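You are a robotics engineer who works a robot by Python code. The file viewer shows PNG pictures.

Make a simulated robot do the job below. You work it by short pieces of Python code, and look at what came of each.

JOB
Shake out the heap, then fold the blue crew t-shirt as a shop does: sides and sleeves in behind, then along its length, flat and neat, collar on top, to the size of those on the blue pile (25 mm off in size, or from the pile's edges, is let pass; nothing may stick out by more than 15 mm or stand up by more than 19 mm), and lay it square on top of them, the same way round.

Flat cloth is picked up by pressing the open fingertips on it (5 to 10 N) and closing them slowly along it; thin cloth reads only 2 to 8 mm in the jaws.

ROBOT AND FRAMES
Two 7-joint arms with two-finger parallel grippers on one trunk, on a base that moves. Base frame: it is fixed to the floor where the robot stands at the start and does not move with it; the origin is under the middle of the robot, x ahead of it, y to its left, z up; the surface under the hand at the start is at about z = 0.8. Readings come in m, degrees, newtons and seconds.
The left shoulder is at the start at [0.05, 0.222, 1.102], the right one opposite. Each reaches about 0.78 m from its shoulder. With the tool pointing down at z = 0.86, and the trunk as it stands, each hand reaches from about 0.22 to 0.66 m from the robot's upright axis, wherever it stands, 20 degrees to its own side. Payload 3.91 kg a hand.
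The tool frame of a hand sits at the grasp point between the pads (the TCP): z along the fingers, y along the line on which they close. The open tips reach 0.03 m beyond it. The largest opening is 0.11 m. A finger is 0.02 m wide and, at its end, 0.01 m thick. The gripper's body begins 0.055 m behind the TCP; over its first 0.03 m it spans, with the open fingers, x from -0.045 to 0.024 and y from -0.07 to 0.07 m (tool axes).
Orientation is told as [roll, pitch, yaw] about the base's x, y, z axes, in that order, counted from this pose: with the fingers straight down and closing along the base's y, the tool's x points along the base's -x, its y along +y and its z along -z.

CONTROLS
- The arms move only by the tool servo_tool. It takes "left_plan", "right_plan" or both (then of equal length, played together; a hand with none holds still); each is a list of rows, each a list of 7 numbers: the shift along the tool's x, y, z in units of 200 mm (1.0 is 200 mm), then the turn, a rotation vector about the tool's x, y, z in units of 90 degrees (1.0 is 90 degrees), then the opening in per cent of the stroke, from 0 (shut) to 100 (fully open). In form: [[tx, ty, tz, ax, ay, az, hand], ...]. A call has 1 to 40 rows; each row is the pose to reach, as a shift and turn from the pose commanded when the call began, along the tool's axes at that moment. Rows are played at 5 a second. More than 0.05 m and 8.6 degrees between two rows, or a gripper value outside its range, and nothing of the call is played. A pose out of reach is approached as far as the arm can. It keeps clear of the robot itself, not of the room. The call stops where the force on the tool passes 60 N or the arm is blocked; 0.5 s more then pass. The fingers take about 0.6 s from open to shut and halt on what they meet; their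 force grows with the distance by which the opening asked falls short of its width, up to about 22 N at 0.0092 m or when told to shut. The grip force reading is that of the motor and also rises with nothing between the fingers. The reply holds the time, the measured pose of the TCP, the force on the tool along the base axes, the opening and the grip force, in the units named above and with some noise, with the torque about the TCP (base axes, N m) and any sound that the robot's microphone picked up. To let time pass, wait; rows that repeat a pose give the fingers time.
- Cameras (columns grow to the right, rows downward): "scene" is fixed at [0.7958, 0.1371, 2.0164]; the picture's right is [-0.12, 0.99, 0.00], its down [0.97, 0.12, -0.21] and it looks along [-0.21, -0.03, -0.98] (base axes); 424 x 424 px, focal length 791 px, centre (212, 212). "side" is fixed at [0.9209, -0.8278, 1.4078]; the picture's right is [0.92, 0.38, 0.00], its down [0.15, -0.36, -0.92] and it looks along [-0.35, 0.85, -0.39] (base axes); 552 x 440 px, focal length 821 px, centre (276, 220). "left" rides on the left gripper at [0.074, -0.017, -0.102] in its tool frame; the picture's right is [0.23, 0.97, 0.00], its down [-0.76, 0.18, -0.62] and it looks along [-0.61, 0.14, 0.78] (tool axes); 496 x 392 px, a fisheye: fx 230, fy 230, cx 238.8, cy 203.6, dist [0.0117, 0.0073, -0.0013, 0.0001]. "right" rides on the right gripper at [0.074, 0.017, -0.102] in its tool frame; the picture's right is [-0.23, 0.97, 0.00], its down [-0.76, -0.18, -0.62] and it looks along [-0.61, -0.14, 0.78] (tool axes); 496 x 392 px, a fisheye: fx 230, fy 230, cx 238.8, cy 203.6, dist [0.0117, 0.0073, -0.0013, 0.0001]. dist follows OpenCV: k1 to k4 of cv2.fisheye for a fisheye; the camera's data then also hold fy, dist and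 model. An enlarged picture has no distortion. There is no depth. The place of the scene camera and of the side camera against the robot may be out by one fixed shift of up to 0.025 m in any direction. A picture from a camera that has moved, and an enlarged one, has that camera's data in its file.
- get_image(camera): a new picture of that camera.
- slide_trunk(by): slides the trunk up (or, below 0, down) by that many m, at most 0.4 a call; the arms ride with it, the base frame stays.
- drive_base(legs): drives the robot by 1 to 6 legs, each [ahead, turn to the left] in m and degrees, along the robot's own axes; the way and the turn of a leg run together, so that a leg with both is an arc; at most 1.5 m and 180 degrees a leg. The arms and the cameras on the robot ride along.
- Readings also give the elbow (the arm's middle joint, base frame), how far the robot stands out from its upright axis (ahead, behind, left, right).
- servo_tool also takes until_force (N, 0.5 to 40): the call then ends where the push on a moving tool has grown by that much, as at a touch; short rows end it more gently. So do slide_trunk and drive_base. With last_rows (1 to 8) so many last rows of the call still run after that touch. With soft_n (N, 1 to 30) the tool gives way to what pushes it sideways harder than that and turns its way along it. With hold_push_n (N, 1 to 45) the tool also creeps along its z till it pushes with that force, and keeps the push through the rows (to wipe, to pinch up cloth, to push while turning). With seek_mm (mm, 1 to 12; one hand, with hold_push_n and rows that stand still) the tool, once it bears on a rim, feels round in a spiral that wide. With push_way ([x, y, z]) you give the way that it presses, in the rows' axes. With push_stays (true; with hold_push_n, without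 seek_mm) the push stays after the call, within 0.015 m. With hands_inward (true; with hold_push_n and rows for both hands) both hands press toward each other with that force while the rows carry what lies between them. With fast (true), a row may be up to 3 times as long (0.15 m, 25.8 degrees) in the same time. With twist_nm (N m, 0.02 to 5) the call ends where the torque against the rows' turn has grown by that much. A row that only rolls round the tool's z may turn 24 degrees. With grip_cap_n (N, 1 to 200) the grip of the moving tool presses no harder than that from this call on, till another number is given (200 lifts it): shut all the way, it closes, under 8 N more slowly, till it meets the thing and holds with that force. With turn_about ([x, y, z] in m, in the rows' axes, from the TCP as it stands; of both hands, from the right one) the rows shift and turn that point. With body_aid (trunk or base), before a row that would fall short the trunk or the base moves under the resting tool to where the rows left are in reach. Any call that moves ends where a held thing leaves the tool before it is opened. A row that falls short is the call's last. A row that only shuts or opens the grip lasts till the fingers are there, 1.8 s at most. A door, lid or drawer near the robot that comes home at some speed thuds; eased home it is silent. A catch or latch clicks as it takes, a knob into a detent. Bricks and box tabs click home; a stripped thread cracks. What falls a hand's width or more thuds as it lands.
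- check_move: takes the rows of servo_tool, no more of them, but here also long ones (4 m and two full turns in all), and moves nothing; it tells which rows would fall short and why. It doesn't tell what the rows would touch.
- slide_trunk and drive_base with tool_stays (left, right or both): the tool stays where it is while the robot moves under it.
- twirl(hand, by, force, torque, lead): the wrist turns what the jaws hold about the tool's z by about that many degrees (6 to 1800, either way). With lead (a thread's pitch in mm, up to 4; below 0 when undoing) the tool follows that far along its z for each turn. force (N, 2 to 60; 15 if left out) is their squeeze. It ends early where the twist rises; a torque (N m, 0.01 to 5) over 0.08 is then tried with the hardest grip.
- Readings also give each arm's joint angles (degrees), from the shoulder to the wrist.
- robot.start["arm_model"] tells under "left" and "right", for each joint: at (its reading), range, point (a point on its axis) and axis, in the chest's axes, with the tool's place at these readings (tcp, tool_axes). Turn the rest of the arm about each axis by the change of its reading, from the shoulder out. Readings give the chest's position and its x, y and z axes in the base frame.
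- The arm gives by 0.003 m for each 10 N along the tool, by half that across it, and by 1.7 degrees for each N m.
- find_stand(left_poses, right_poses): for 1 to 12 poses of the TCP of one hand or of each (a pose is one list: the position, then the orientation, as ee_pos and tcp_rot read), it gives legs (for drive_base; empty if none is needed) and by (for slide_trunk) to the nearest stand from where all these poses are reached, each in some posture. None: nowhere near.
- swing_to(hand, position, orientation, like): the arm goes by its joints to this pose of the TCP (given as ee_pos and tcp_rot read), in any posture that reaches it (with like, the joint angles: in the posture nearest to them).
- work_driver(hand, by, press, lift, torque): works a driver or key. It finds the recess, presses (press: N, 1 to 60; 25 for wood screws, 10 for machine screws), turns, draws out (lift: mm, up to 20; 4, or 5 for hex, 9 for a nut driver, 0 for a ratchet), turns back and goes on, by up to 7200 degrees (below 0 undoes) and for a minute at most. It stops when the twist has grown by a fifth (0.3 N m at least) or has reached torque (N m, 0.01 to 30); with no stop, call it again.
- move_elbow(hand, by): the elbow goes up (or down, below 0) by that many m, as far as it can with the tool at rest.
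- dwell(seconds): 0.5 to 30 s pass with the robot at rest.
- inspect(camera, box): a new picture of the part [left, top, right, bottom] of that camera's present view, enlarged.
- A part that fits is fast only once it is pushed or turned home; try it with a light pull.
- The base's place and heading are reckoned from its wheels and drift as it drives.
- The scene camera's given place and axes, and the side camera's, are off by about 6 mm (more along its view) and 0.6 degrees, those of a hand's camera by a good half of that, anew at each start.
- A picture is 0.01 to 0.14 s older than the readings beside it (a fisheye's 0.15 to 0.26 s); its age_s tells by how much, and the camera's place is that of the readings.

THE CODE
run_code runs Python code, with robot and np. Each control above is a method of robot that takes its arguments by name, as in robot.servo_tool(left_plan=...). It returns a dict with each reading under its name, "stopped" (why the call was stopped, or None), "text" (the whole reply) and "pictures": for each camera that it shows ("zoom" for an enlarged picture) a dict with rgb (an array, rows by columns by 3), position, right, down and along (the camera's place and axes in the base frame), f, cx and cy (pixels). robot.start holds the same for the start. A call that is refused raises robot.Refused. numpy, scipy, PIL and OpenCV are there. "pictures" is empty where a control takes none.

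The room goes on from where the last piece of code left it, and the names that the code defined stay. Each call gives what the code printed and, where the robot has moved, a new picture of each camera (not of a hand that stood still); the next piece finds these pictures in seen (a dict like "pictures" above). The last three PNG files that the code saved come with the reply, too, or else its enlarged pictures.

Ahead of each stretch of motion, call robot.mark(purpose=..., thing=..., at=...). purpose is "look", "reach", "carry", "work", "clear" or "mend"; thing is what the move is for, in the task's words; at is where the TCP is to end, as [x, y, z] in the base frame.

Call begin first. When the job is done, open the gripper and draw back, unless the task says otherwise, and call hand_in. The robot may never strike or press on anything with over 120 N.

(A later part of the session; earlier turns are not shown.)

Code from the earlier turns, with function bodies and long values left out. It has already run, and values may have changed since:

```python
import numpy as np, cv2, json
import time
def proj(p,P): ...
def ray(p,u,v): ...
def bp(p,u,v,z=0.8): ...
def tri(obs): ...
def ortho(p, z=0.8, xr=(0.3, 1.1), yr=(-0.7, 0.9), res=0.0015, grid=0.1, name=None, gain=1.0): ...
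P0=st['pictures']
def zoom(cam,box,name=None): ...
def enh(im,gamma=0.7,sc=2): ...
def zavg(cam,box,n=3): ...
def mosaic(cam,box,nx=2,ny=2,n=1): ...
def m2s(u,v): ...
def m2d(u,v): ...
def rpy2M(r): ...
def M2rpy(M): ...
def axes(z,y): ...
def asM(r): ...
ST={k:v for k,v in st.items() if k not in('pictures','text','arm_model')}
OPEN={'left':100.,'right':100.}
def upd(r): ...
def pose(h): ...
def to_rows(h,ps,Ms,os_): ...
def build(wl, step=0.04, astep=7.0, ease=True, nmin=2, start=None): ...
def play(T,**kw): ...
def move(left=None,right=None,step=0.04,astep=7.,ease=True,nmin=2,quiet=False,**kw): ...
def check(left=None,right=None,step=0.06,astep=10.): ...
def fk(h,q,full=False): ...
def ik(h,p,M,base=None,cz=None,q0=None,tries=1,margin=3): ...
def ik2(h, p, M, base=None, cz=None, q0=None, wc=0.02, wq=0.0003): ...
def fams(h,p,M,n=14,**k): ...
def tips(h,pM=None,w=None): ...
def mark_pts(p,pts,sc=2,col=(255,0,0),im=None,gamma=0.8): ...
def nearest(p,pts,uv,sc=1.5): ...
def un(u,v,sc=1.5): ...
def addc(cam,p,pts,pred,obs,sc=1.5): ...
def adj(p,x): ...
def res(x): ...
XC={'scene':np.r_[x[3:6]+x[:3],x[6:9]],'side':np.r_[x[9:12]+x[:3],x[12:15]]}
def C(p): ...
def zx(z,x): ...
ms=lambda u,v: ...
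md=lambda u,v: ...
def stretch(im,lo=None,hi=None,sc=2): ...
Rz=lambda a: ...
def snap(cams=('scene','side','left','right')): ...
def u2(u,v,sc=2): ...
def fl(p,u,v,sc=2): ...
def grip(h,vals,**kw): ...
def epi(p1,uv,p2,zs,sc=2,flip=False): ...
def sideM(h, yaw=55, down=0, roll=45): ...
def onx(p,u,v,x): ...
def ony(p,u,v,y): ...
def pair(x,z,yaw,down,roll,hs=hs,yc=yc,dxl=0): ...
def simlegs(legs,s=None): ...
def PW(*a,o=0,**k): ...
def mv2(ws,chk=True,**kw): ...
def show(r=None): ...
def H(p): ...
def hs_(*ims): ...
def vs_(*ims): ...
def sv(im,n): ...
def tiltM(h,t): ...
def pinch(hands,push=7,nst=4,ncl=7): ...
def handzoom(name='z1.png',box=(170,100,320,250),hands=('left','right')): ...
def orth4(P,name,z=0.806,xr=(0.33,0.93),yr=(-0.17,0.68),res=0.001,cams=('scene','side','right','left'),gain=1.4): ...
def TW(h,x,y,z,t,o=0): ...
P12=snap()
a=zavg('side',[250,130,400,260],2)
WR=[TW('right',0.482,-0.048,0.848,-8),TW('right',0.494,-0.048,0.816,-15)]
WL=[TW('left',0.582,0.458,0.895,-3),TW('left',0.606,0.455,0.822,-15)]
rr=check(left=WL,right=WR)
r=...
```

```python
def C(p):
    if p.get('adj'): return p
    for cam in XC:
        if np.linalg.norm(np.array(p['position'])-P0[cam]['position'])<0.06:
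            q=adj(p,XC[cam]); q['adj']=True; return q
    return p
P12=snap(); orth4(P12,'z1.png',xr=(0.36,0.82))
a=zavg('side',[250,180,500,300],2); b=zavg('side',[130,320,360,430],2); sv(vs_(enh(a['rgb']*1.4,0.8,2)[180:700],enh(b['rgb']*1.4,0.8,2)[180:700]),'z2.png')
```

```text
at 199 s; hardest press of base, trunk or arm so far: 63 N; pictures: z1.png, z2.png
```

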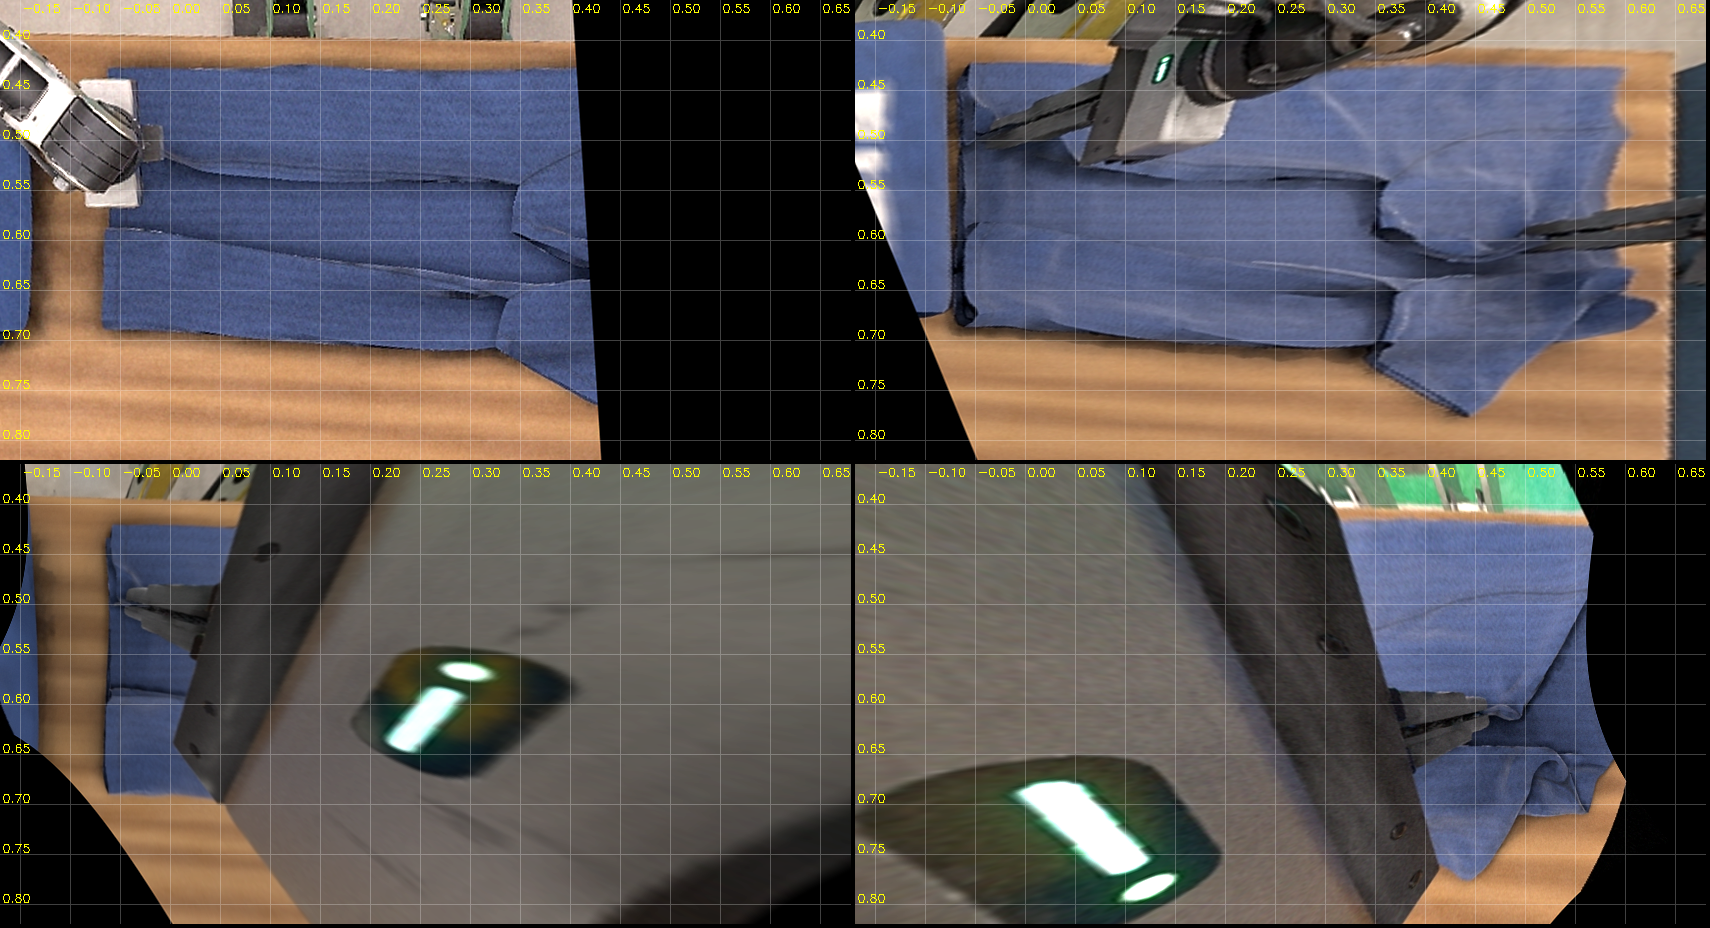

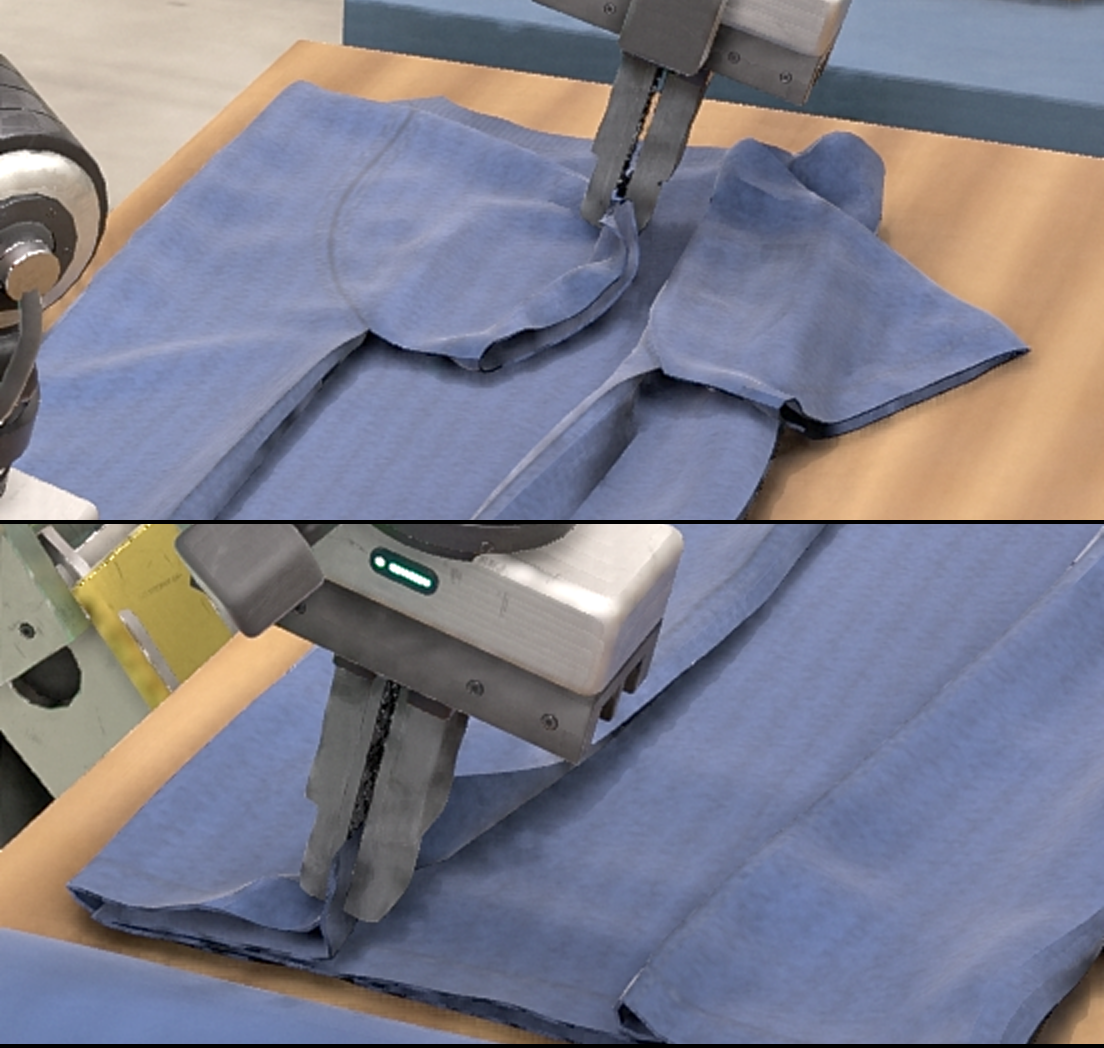

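```python
pl,Ml=pose('left'); pr,Mr=pose('right')
robot.mark(purpose='clear',thing='blue crew t-shirt (near side folded in)',at=[0.53,-0.048,0.92])
WL=[(pl+[0.006,0,0.0],Ml,14),(pl+[0.03,0,0.006],Ml,18),(pl+[0.06,-0.002,0.06],tiltM('left',-10),30),([0.745,0.442,0.90],tiltM('left',-3.5),39)]
WR=[(pr+[0.006,0,0.0],Mr,14),(pr+[0.03,0,0.005],Mr,18),(pr+[0.04,0,0.05],tiltM('right',-5),25),([0.55,-0.07,0.95],tiltM('right',8),30)]
rr=check(left=WL,right=WR)
if 'short' not in rr['text']:
    T={'left':([WL[0][0]]*2,[Ml]*2,[14,14]),'right':([WR[0][0]]*2,[Mr]*2,[14,14])}; r=play(T)
    r=move(left=WL[1:2],right=WR[1:2],step=0.012,ease=False,quiet=True)
    robot.mark(purpose='reach',thing='blue crew t-shirt (far sleeve)',at=[0.752,0.44,0.833])
    r=move(left=WL[2:],right=WR[2:],step=0.03)
    P13=snap(); sv(ortho(P13['left'],z=0.803,xr=(0.55,0.85),yr=(0.3,0.63),res=0.0004,grid=0.025,gain=1.4),'z1.png')
```

```text
4 rows: every row is in reach
left joints allow a turn about the tool's z of: [110.0, -230.0] | right joints allow a turn about the tool's z of: [210.0, -130.0]
left [0.7454, 0.4411, 0.8997] [-4.0, 0.2, -90.0] F [-3.4, -0.4, 1.6] w 0.0432 g 0.1 q [86, 23, -78, 51, 82, -99, -63] elbow [0.494, 0.553, 1.066]
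right [0.5498, -0.0704, 0.9501] [-7.9, 0.0, 90.0] F [-1.7, 0.3, -1.2] w 0.0326 g 0.0 q [68, 69, -52, 120, 86, -103, -43] elbow [0.329, -0.263, 1.047]
t 203.3 base [0.166, 0.2302, -0.0] chest [0.1627, 0.2313, 1.0818]
at 203 s; hardest press of base, trunk or arm so far: 63 N; pictures: scene, right, left, side, z1.png
```

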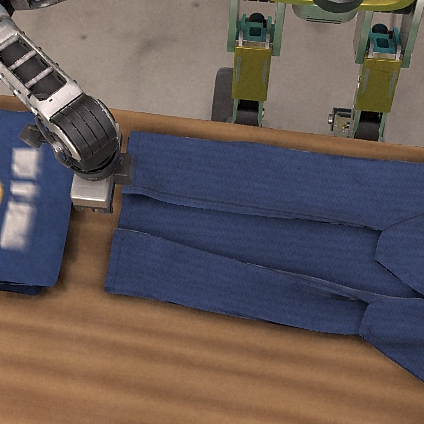

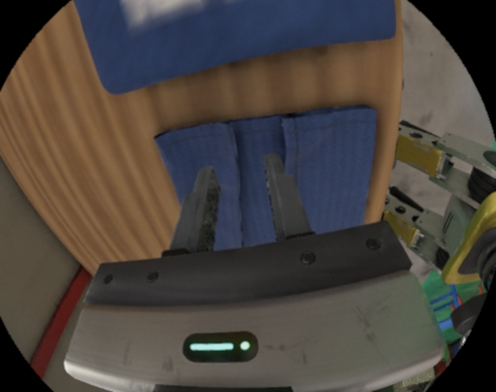

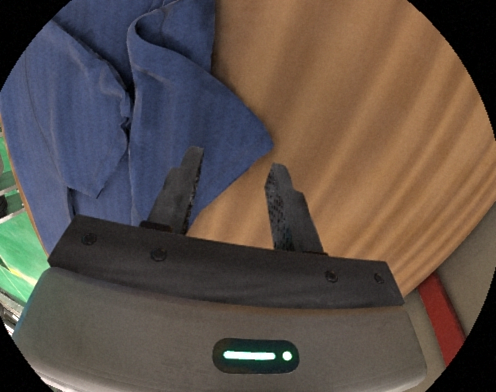

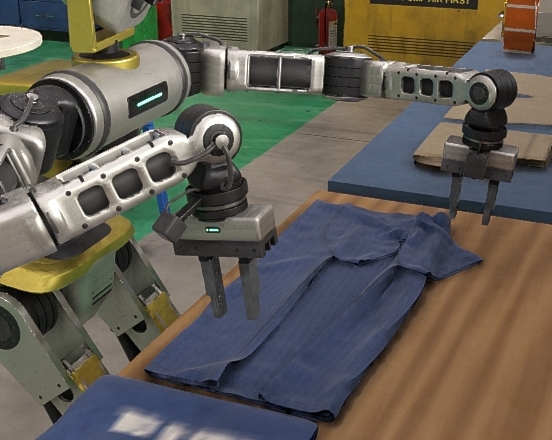

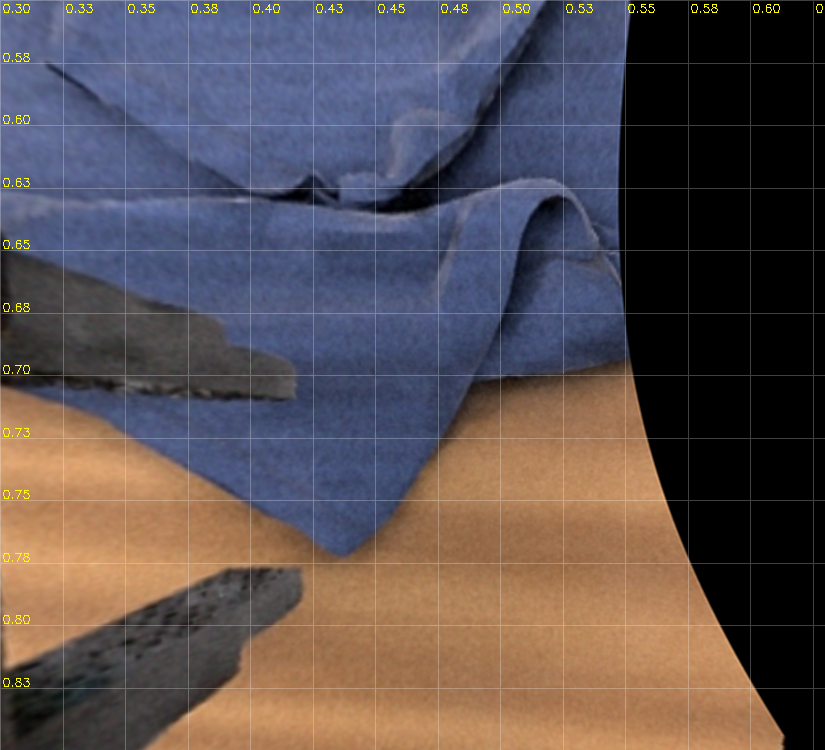

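```python
r=move(left=[([0.7555,0.44,0.855],tiltM('left',-3.5),39),([0.7555,0.44,0.835],tiltM('left',-3.5),39)],step=0.02,quiet=True)
r=pinch(['left'],push=6,nst=4,ncl=8); handzoom(hands=['left'])
```

```text
left joints allow a turn about the tool's z of: [100.0, -240.0]
left [0.7552, 0.4395, 0.8318] [-3.4, -0.2, -90.0] F [-3.2, -1.8, 5.9] w 0.0061 g 2.3 q [80, 20, -79, 44, 79, -91, -66] elbow [0.495, 0.537, 1.034]
right [0.5494, -0.0705, 0.9501] [-7.9, -0.1, 90.0] F [-1.8, 0.3, -1.3] w 0.0326 g 0.1 q [68, 69, -52, 120, 86, -103, -43] elbow [0.329, -0.263, 1.047]
t 212.6 base [0.166, 0.2302, -0.0] chest [0.1622, 0.2311, 1.0818]
at 213 s; hardest press of base, trunk or arm so far: 63 N; pictures: scene, left, side, z1.png
```

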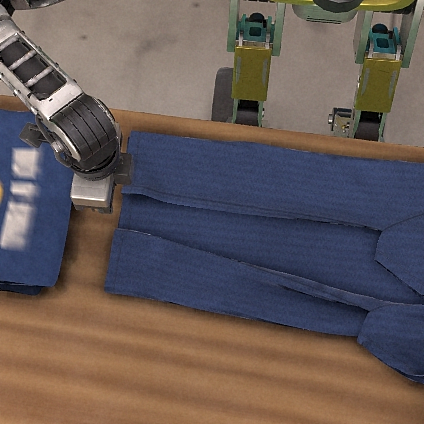

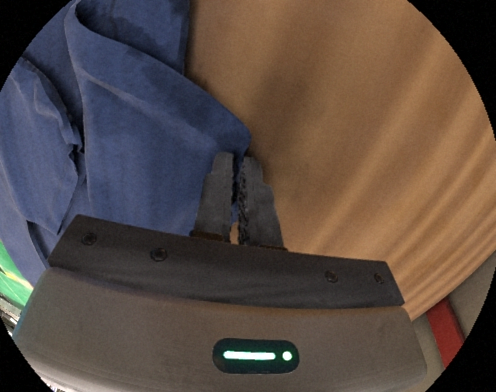

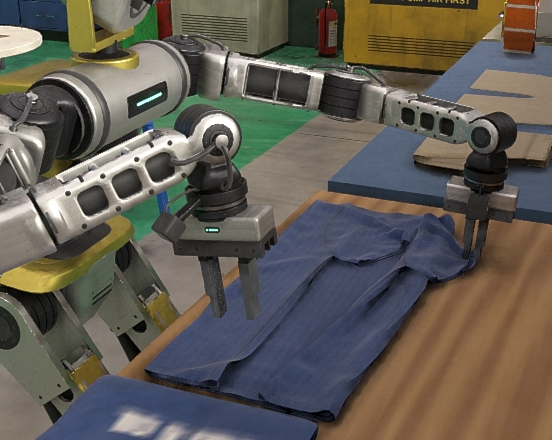

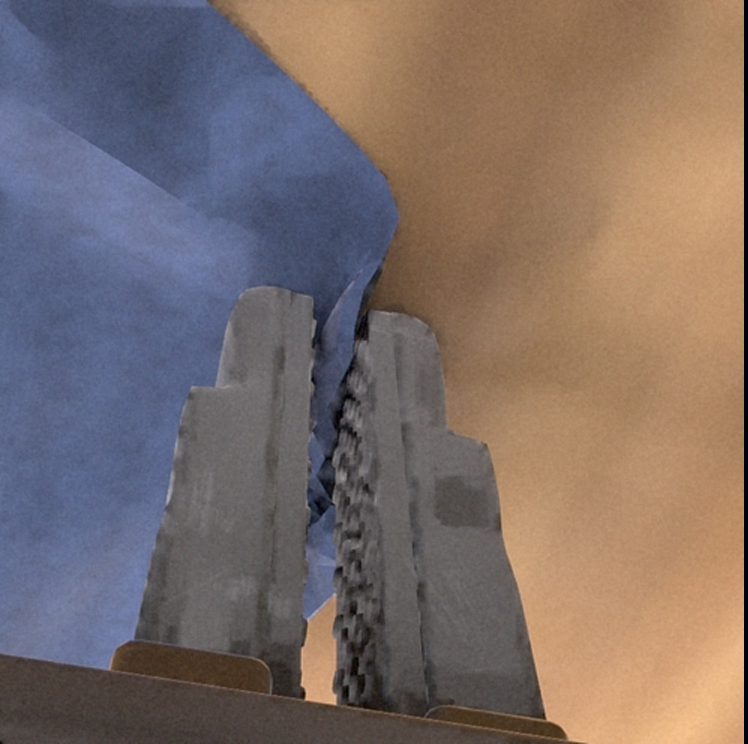

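```python
robot.mark(purpose='work',thing='blue crew t-shirt (fold the far sleeve in)',at=[0.527,0.455,0.855])
WL=[TW('left',0.755,0.443,0.86,2),TW('left',0.772,0.452,0.92,10),TW('left',0.795,0.455,0.958,18)]
rr=check(left=WL)
if 'short' not in rr['text']:
    r=move(left=WL,step=0.025); time.sleep(0.5)
    a=zavg('side',[330,110,552,330],2); b=zavg('left',[40,0,330,260],2); sv(hs_(enh(a['rgb']*1.4,0.8,1.7),enh(b['rgb']*1.4,0.8,1.6)),'z2.png')
```

```text
3 rows: every row is in reach
left joints allow a turn about the tool's z of: [110.0, -280.0]
left [0.7854, 0.4552, 0.9832] [18.2, -0.1, -90.0] F [-1.3, -2.4, 0.4] w 0.0037 g 22.2 q [91, 31, -75, 63, 74, -89, -59] elbow [0.479, 0.588, 1.093]
right [0.5498, -0.0704, 0.9498] [-7.9, 0.0, 90.0] F [-1.7, 0.0, -1.0] w 0.0326 g 0.0 q [68, 69, -52, 120, 86, -103, -43] elbow [0.329, -0.263, 1.047]
t 214.6 base [0.166, 0.2302, -0.0] chest [0.1627, 0.2312, 1.082]
at 215 s; hardest press of base, trunk or arm so far: 63 N; pictures: scene, left, side, z2.png
```

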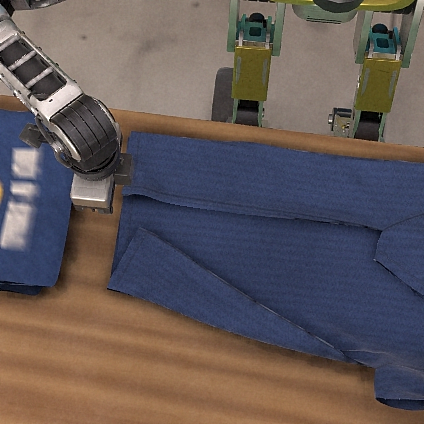

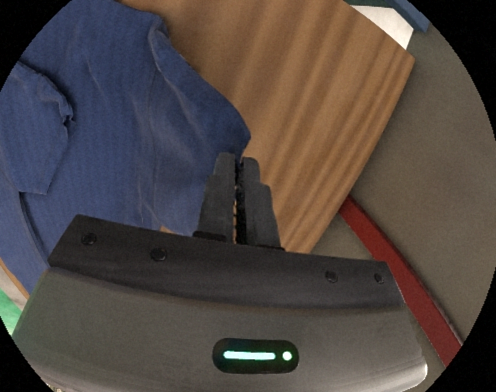

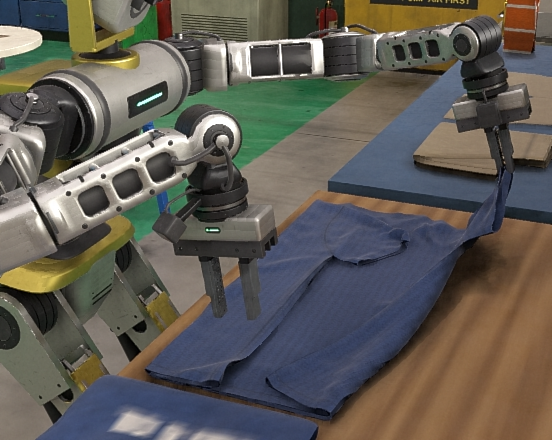

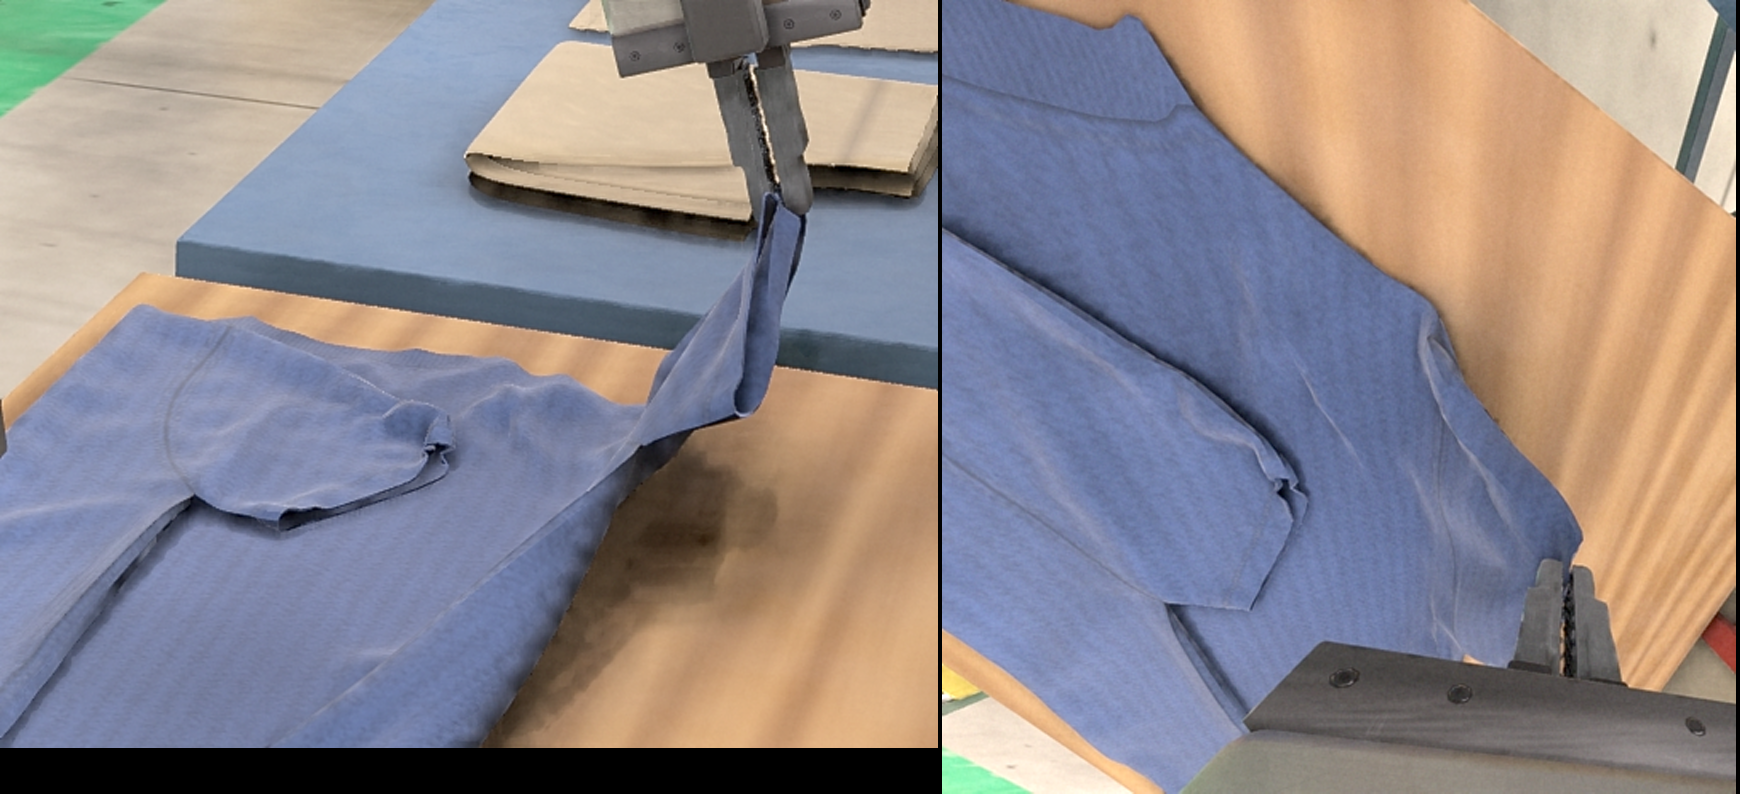

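```python
WL=[TW('left',0.725,0.453,0.983,14),TW('left',0.635,0.452,0.972,8),TW('left',0.56,0.452,0.92,0),TW('left',0.527,0.452,0.86,-8),TW('left',0.522,0.452,0.828,-8)]
rr=check(left=WL)
if 'short' not in rr['text']:
    r=move(left=WL,step=0.025); time.sleep(0.5)
    P14=snap(); orth4(P14,'z1.png',xr=(0.36,0.82))
```

```text
6 rows: every row is in reach
left joints allow a turn about the tool's z of: [140.0, -200.0]
left [0.5261, 0.4527, 0.8578] [-8.1, 0.1, -90.0] F [-1.3, -0.4, 0.1] w 0.0037 g 22.3 q [78, 57, -82, 117, 90, -95, -30] elbow [0.39, 0.691, 1.046]
right [0.5497, -0.0704, 0.9497] [-7.8, 0.0, 90.0] F [-1.7, 0.2, -0.8] w 0.0326 g 0.1 q [68, 69, -52, 120, 85, -103, -43] elbow [0.329, -0.263, 1.048]
t 218.9 base [0.166, 0.2302, -0.0] chest [0.1627, 0.2312, 1.0828]
at 219 s; hardest press of base, trunk or arm so far: 63 N; pictures: scene, left, side, z1.png
```

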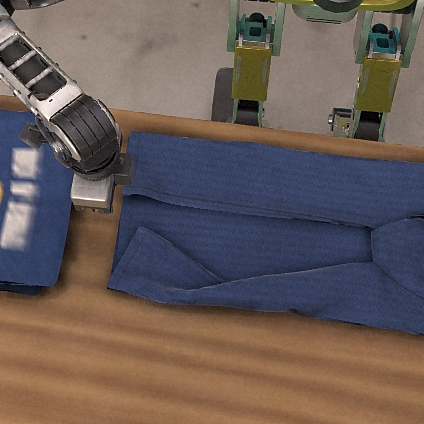

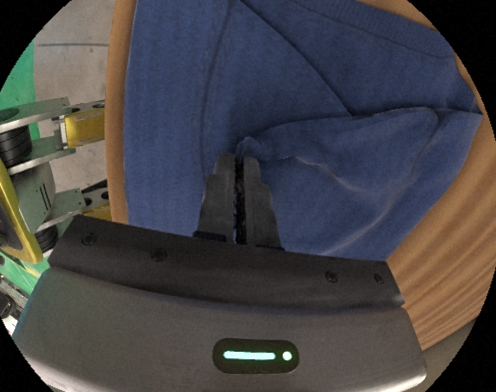

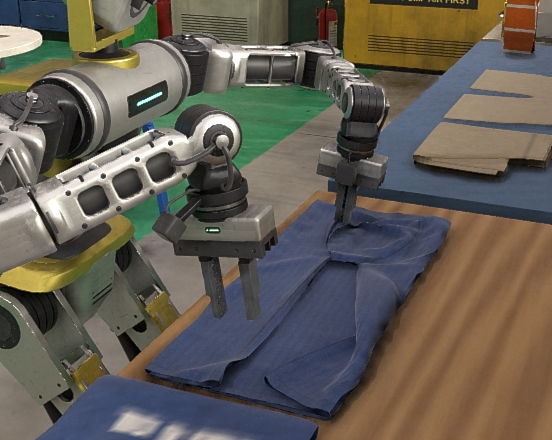

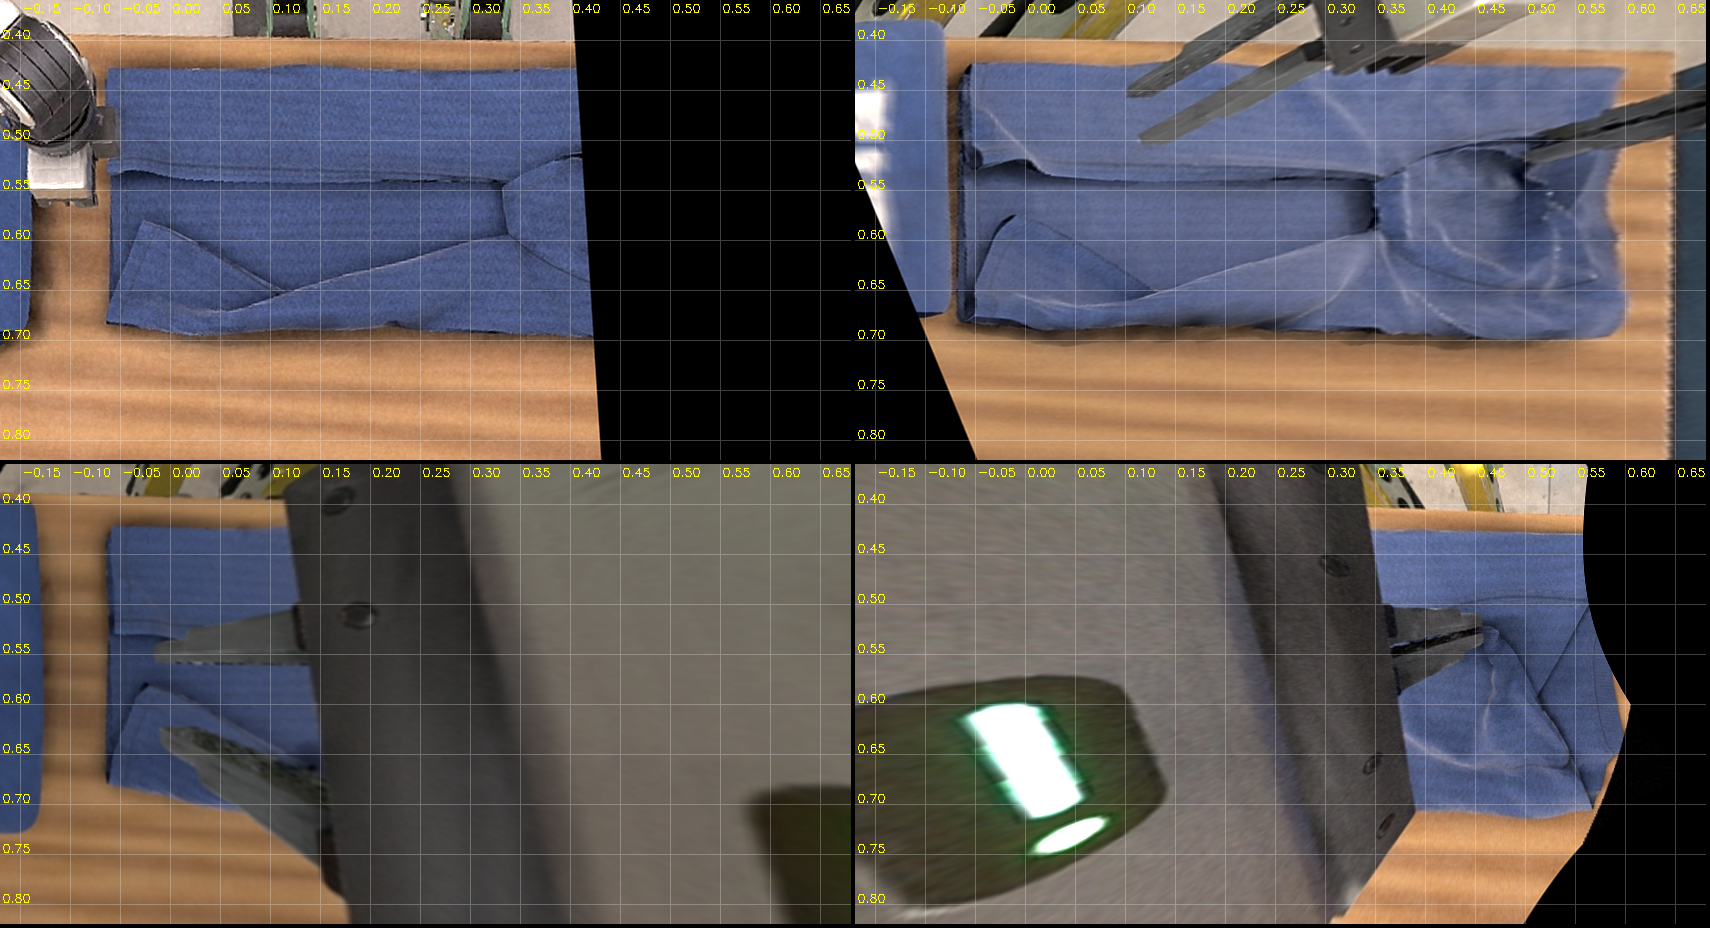

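```python
da=C(zavg('side',[230,330,380,440],3)); sa=C(zavg('scene',[95,200,235,320],2)); ra=zavg('right',[140,90,280,230],2)
sv(enh(da['rgb']*1.5,0.8,2),'z1.png'); sv(hs_(enh(sa['rgb']*1.5,0.8,2),enh(ra['rgb']*1.5,0.8,1.7)),'z2.png')
```

```text
at 219 s; hardest press of base, trunk or arm so far: 63 N; pictures: z1.png, z2.png
```

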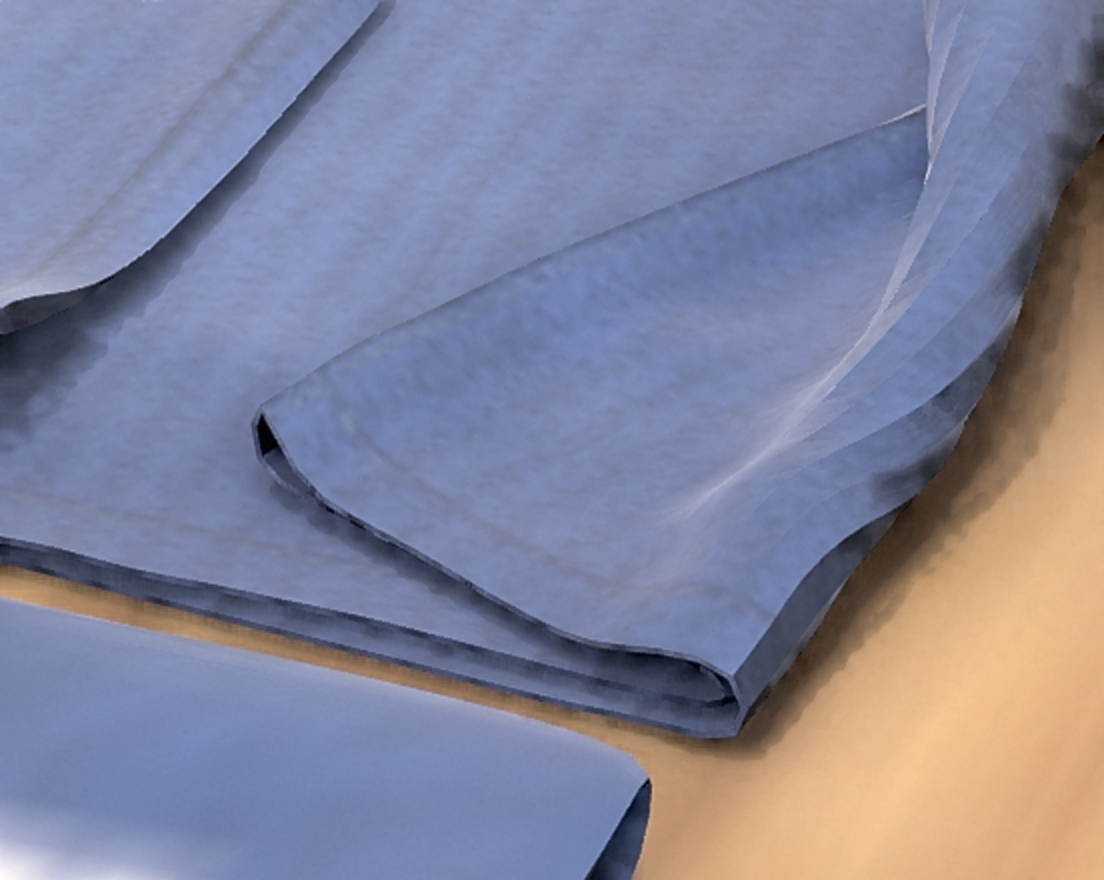

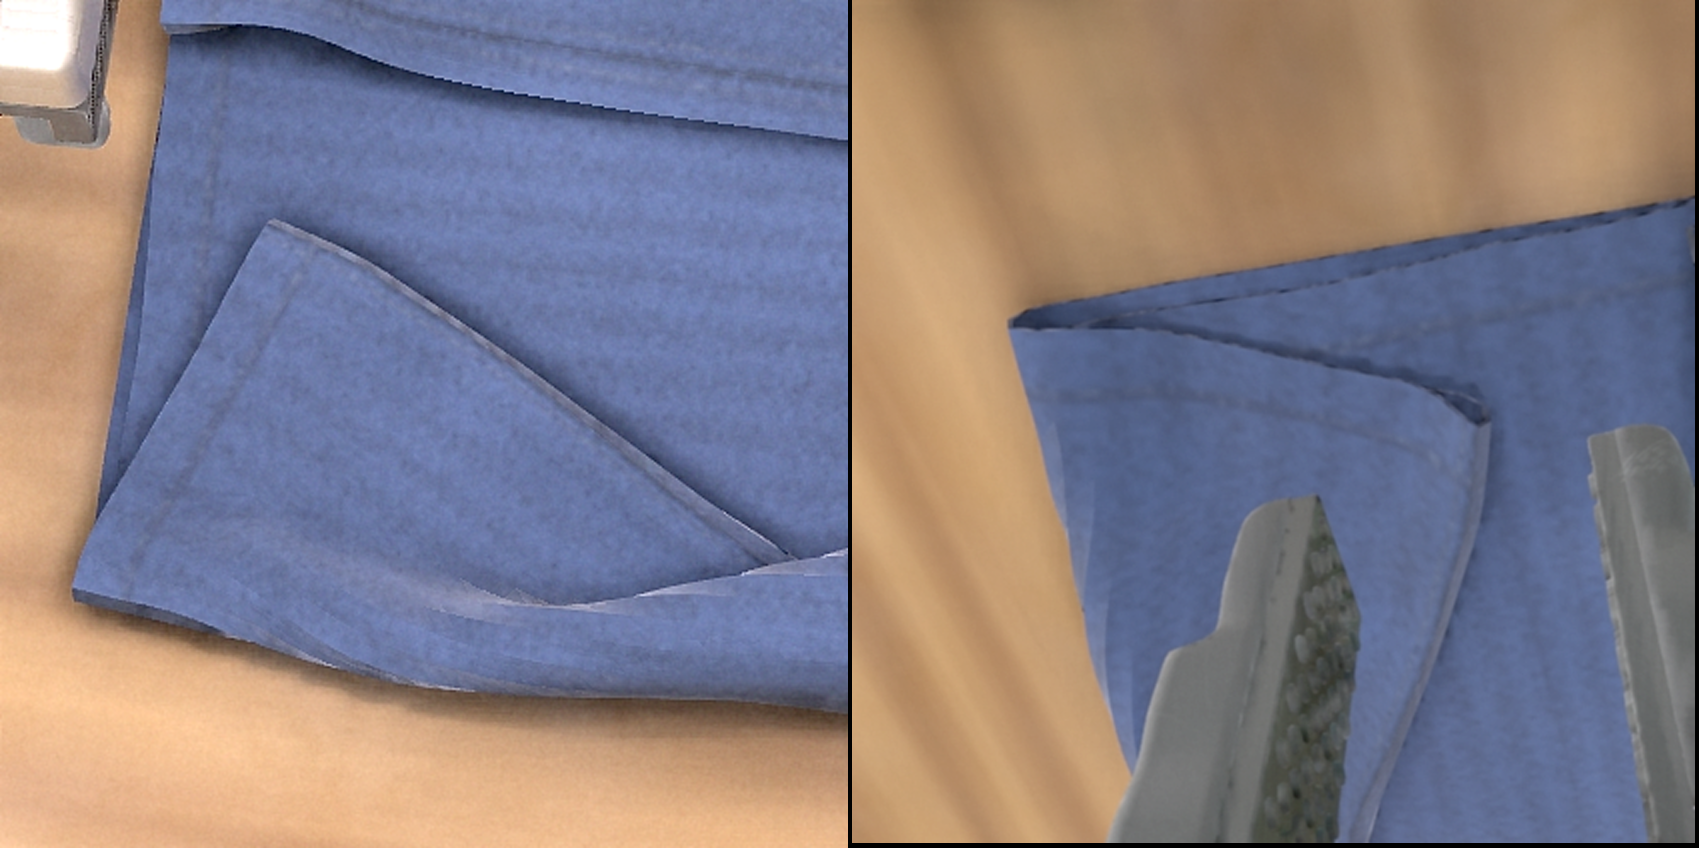

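```python
K1=bp(ra,*un(1487-852,425,1.7),0.815); K2=bp(ra,*un(1440-852,665,1.7),0.815); K3=bp(ra,*un(1012-852,322,1.7),0.808)
print(K1,K2,K3, tri([(sa,*un(272,222,2)),(da,*un(261,410,2))]))
sd=(K2-K1); sd/=np.linalg.norm(sd); cd_=np.array([sd[1],-sd[0],0]); print(sd,cd_)
t=np.radians(-3.5); Mg=zx(cd_*np.sin(t)+np.array([0,0,-np.cos(t)]),-sd)
ctr=K1+sd*0.018+cd_*0.015; ctr[2]=0.808; g=ctr-0.03*Mg[:,2]
robot.mark(purpose='mend',thing='blue crew t-shirt (far flap rolled double: pull its hem corner straight)',at=[float(v) for v in g])
r=move(right=[(g+[0,-0.004,0.04],Mg,38),(g,Mg,38)],step=0.025)
handzoom(hands=['right'],box=(160,100,310,250))
```

```text
[ 0.5704 -0.0302  0.815 ] [0.5962 0.0326 0.815 ] [ 0.6704 -0.0679  0.808 ] (array([ 0.5827, -0.0251,  0.8166]), [np.float64(0.0007551916319529792), np.float64(0.000755139214250863)])
[0.3791 0.9254 0.    ] [ 0.9254 -0.3791  0.    ]
right joints allow a turn about the tool's z of: [200.0, -150.0]
left [0.5259, 0.4528, 0.858] [-8.1, 0.2, -90.0] F [-1.4, -0.8, 0.5] w 0.0037 g 21.6 q [78, 57, -82, 117, 90, -95, -30] elbow [0.39, 0.691, 1.046]
right [0.5936, -0.0198, 0.838] [3.2, 0.0, 67.5] F [-1.3, -0.2, 2.1] w 0.0425 g 0.0 q [60, 52, -61, 103, 76, -100, -22] elbow [0.389, -0.213, 0.992]
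t 221.2 base [0.166, 0.2302, -0.0] chest [0.1627, 0.2313, 1.0828]
at 221 s; hardest press of base, trunk or arm so far: 63 N; pictures: scene, right, side, z1.png
```

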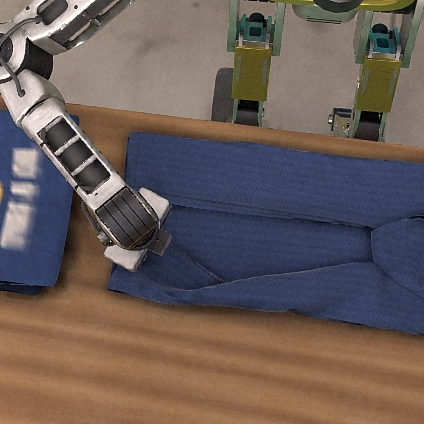

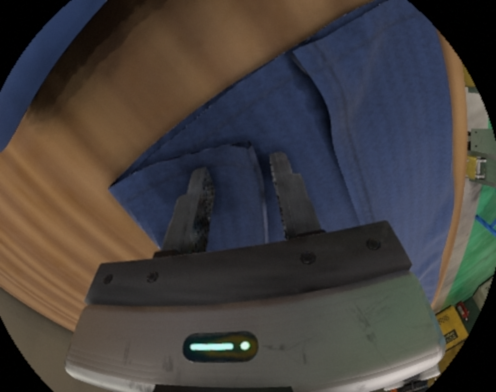

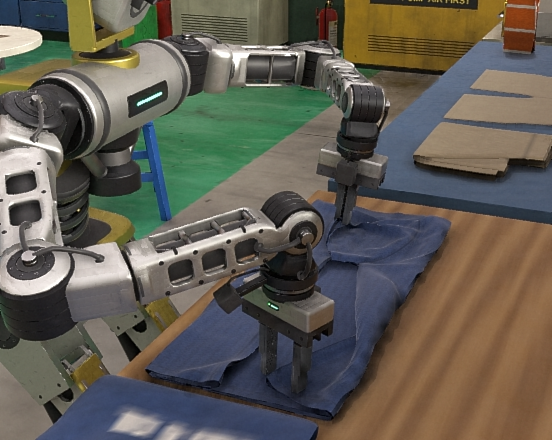

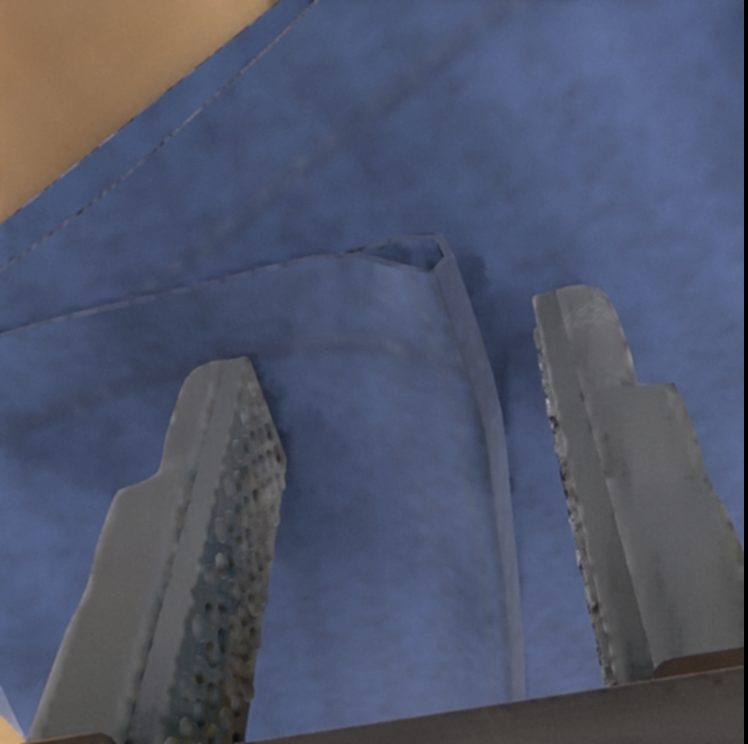

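```python
def sweep(hands,dz=0.002,n=8,fixed=None,**kw):
    # close with one finger standing still; fixed: {hand: world direction from the TCP to that finger}
    T={}
    for h in hands:
        p,M=pose(h); o=OPEN[h]; w=ST[h+'_gripper_width']; y=M[:,1]*np.sign(M[:,1]@np.array(fixed[h]))
        p=p-[0,0,dz]; vals=[o,o]+list(np.linspace(o,0,n+1)[1:])+[0]
        ps=[p+y*min((o-v)/100*0.11,w-0.005)/2 for v in vals]; T[h]=(ps,[M]*len(vals),vals)
    r=play(T,**kw); show(r); return r
r=sweep(['right'],0.002,fixed={'right':cd_}); handzoom(hands=['right'],box=(160,100,310,250))
```

```text
right joints allow a turn about the tool's z of: [200.0, -140.0]
left [0.5259, 0.4527, 0.8581] [-8.1, 0.2, -90.0] F [-1.5, -0.8, 0.5] w 0.0037 g 22.5 q [78, 57, -82, 117, 90, -95, -30] elbow [0.39, 0.691, 1.046]
right [0.6104, -0.0266, 0.8359] [3.1, 0.0, 67.5] F [-2.2, 0.5, 0.6] w 0.0031 g 21.8 q [61, 50, -61, 98, 75, -99, -25] elbow [0.395, -0.208, 0.992]
t 224.1 base [0.166, 0.2302, -0.0] chest [0.1626, 0.2313, 1.0828]
at 224 s; hardest press of base, trunk or arm so far: 63 N; pictures: scene, right, side, z1.png
```

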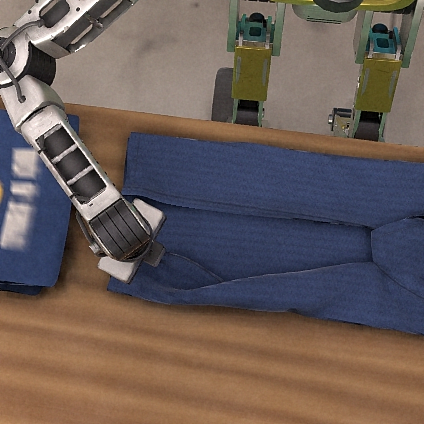

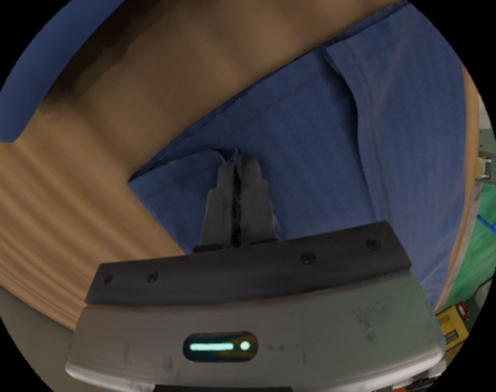

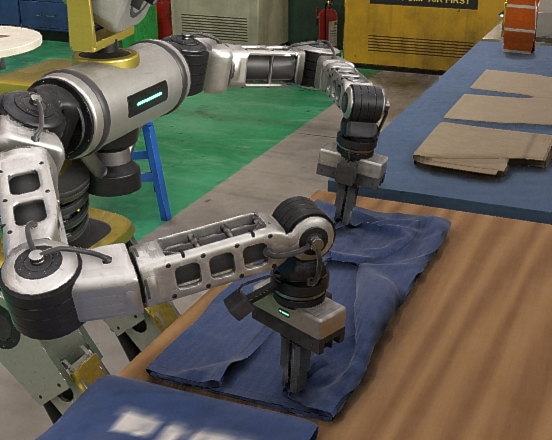

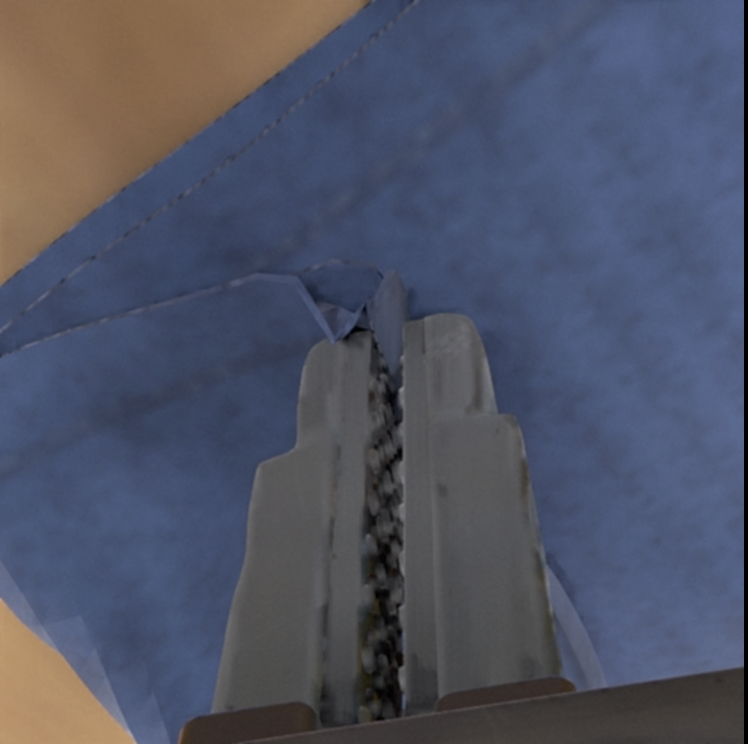

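```python
Ma=zx([0,0,-1],[0,-1,0])
r=move(right=[([0.612,-0.035,0.87],zx([0,0,-1],[-0.2,-1,0]),0),([0.607,-0.056,0.885],Ma,0),([0.592,-0.055,0.86],tiltM('right',10),0)],step=0.015); time.sleep(0.5)
P14=snap(); orth4(P14,'z1.png',xr=(0.36,0.82),cams=('scene','side'))
```

```text
right joints allow a turn about the tool's z of: [220.0, -130.0]
left [0.526, 0.4528, 0.858] [-8.1, 0.2, -90.0] F [-1.4, -0.9, 0.6] w 0.0037 g 21.8 q [78, 57, -82, 117, 89, -95, -30] elbow [0.39, 0.691, 1.047]
right [0.5927, -0.0556, 0.8587] [-10.0, -0.2, 90.0] F [0.0, -0.5, 0.0] w 0.0031 g 22.8 q [59, 63, -60, 113, 71, -90, -44] elbow [0.346, -0.249, 1.015]
t 226.2 base [0.166, 0.2302, -0.0] chest [0.1627, 0.2312, 1.0833]
at 226 s; hardest press of base, trunk or arm so far: 63 N; pictures: scene, right, side, z1.png
```

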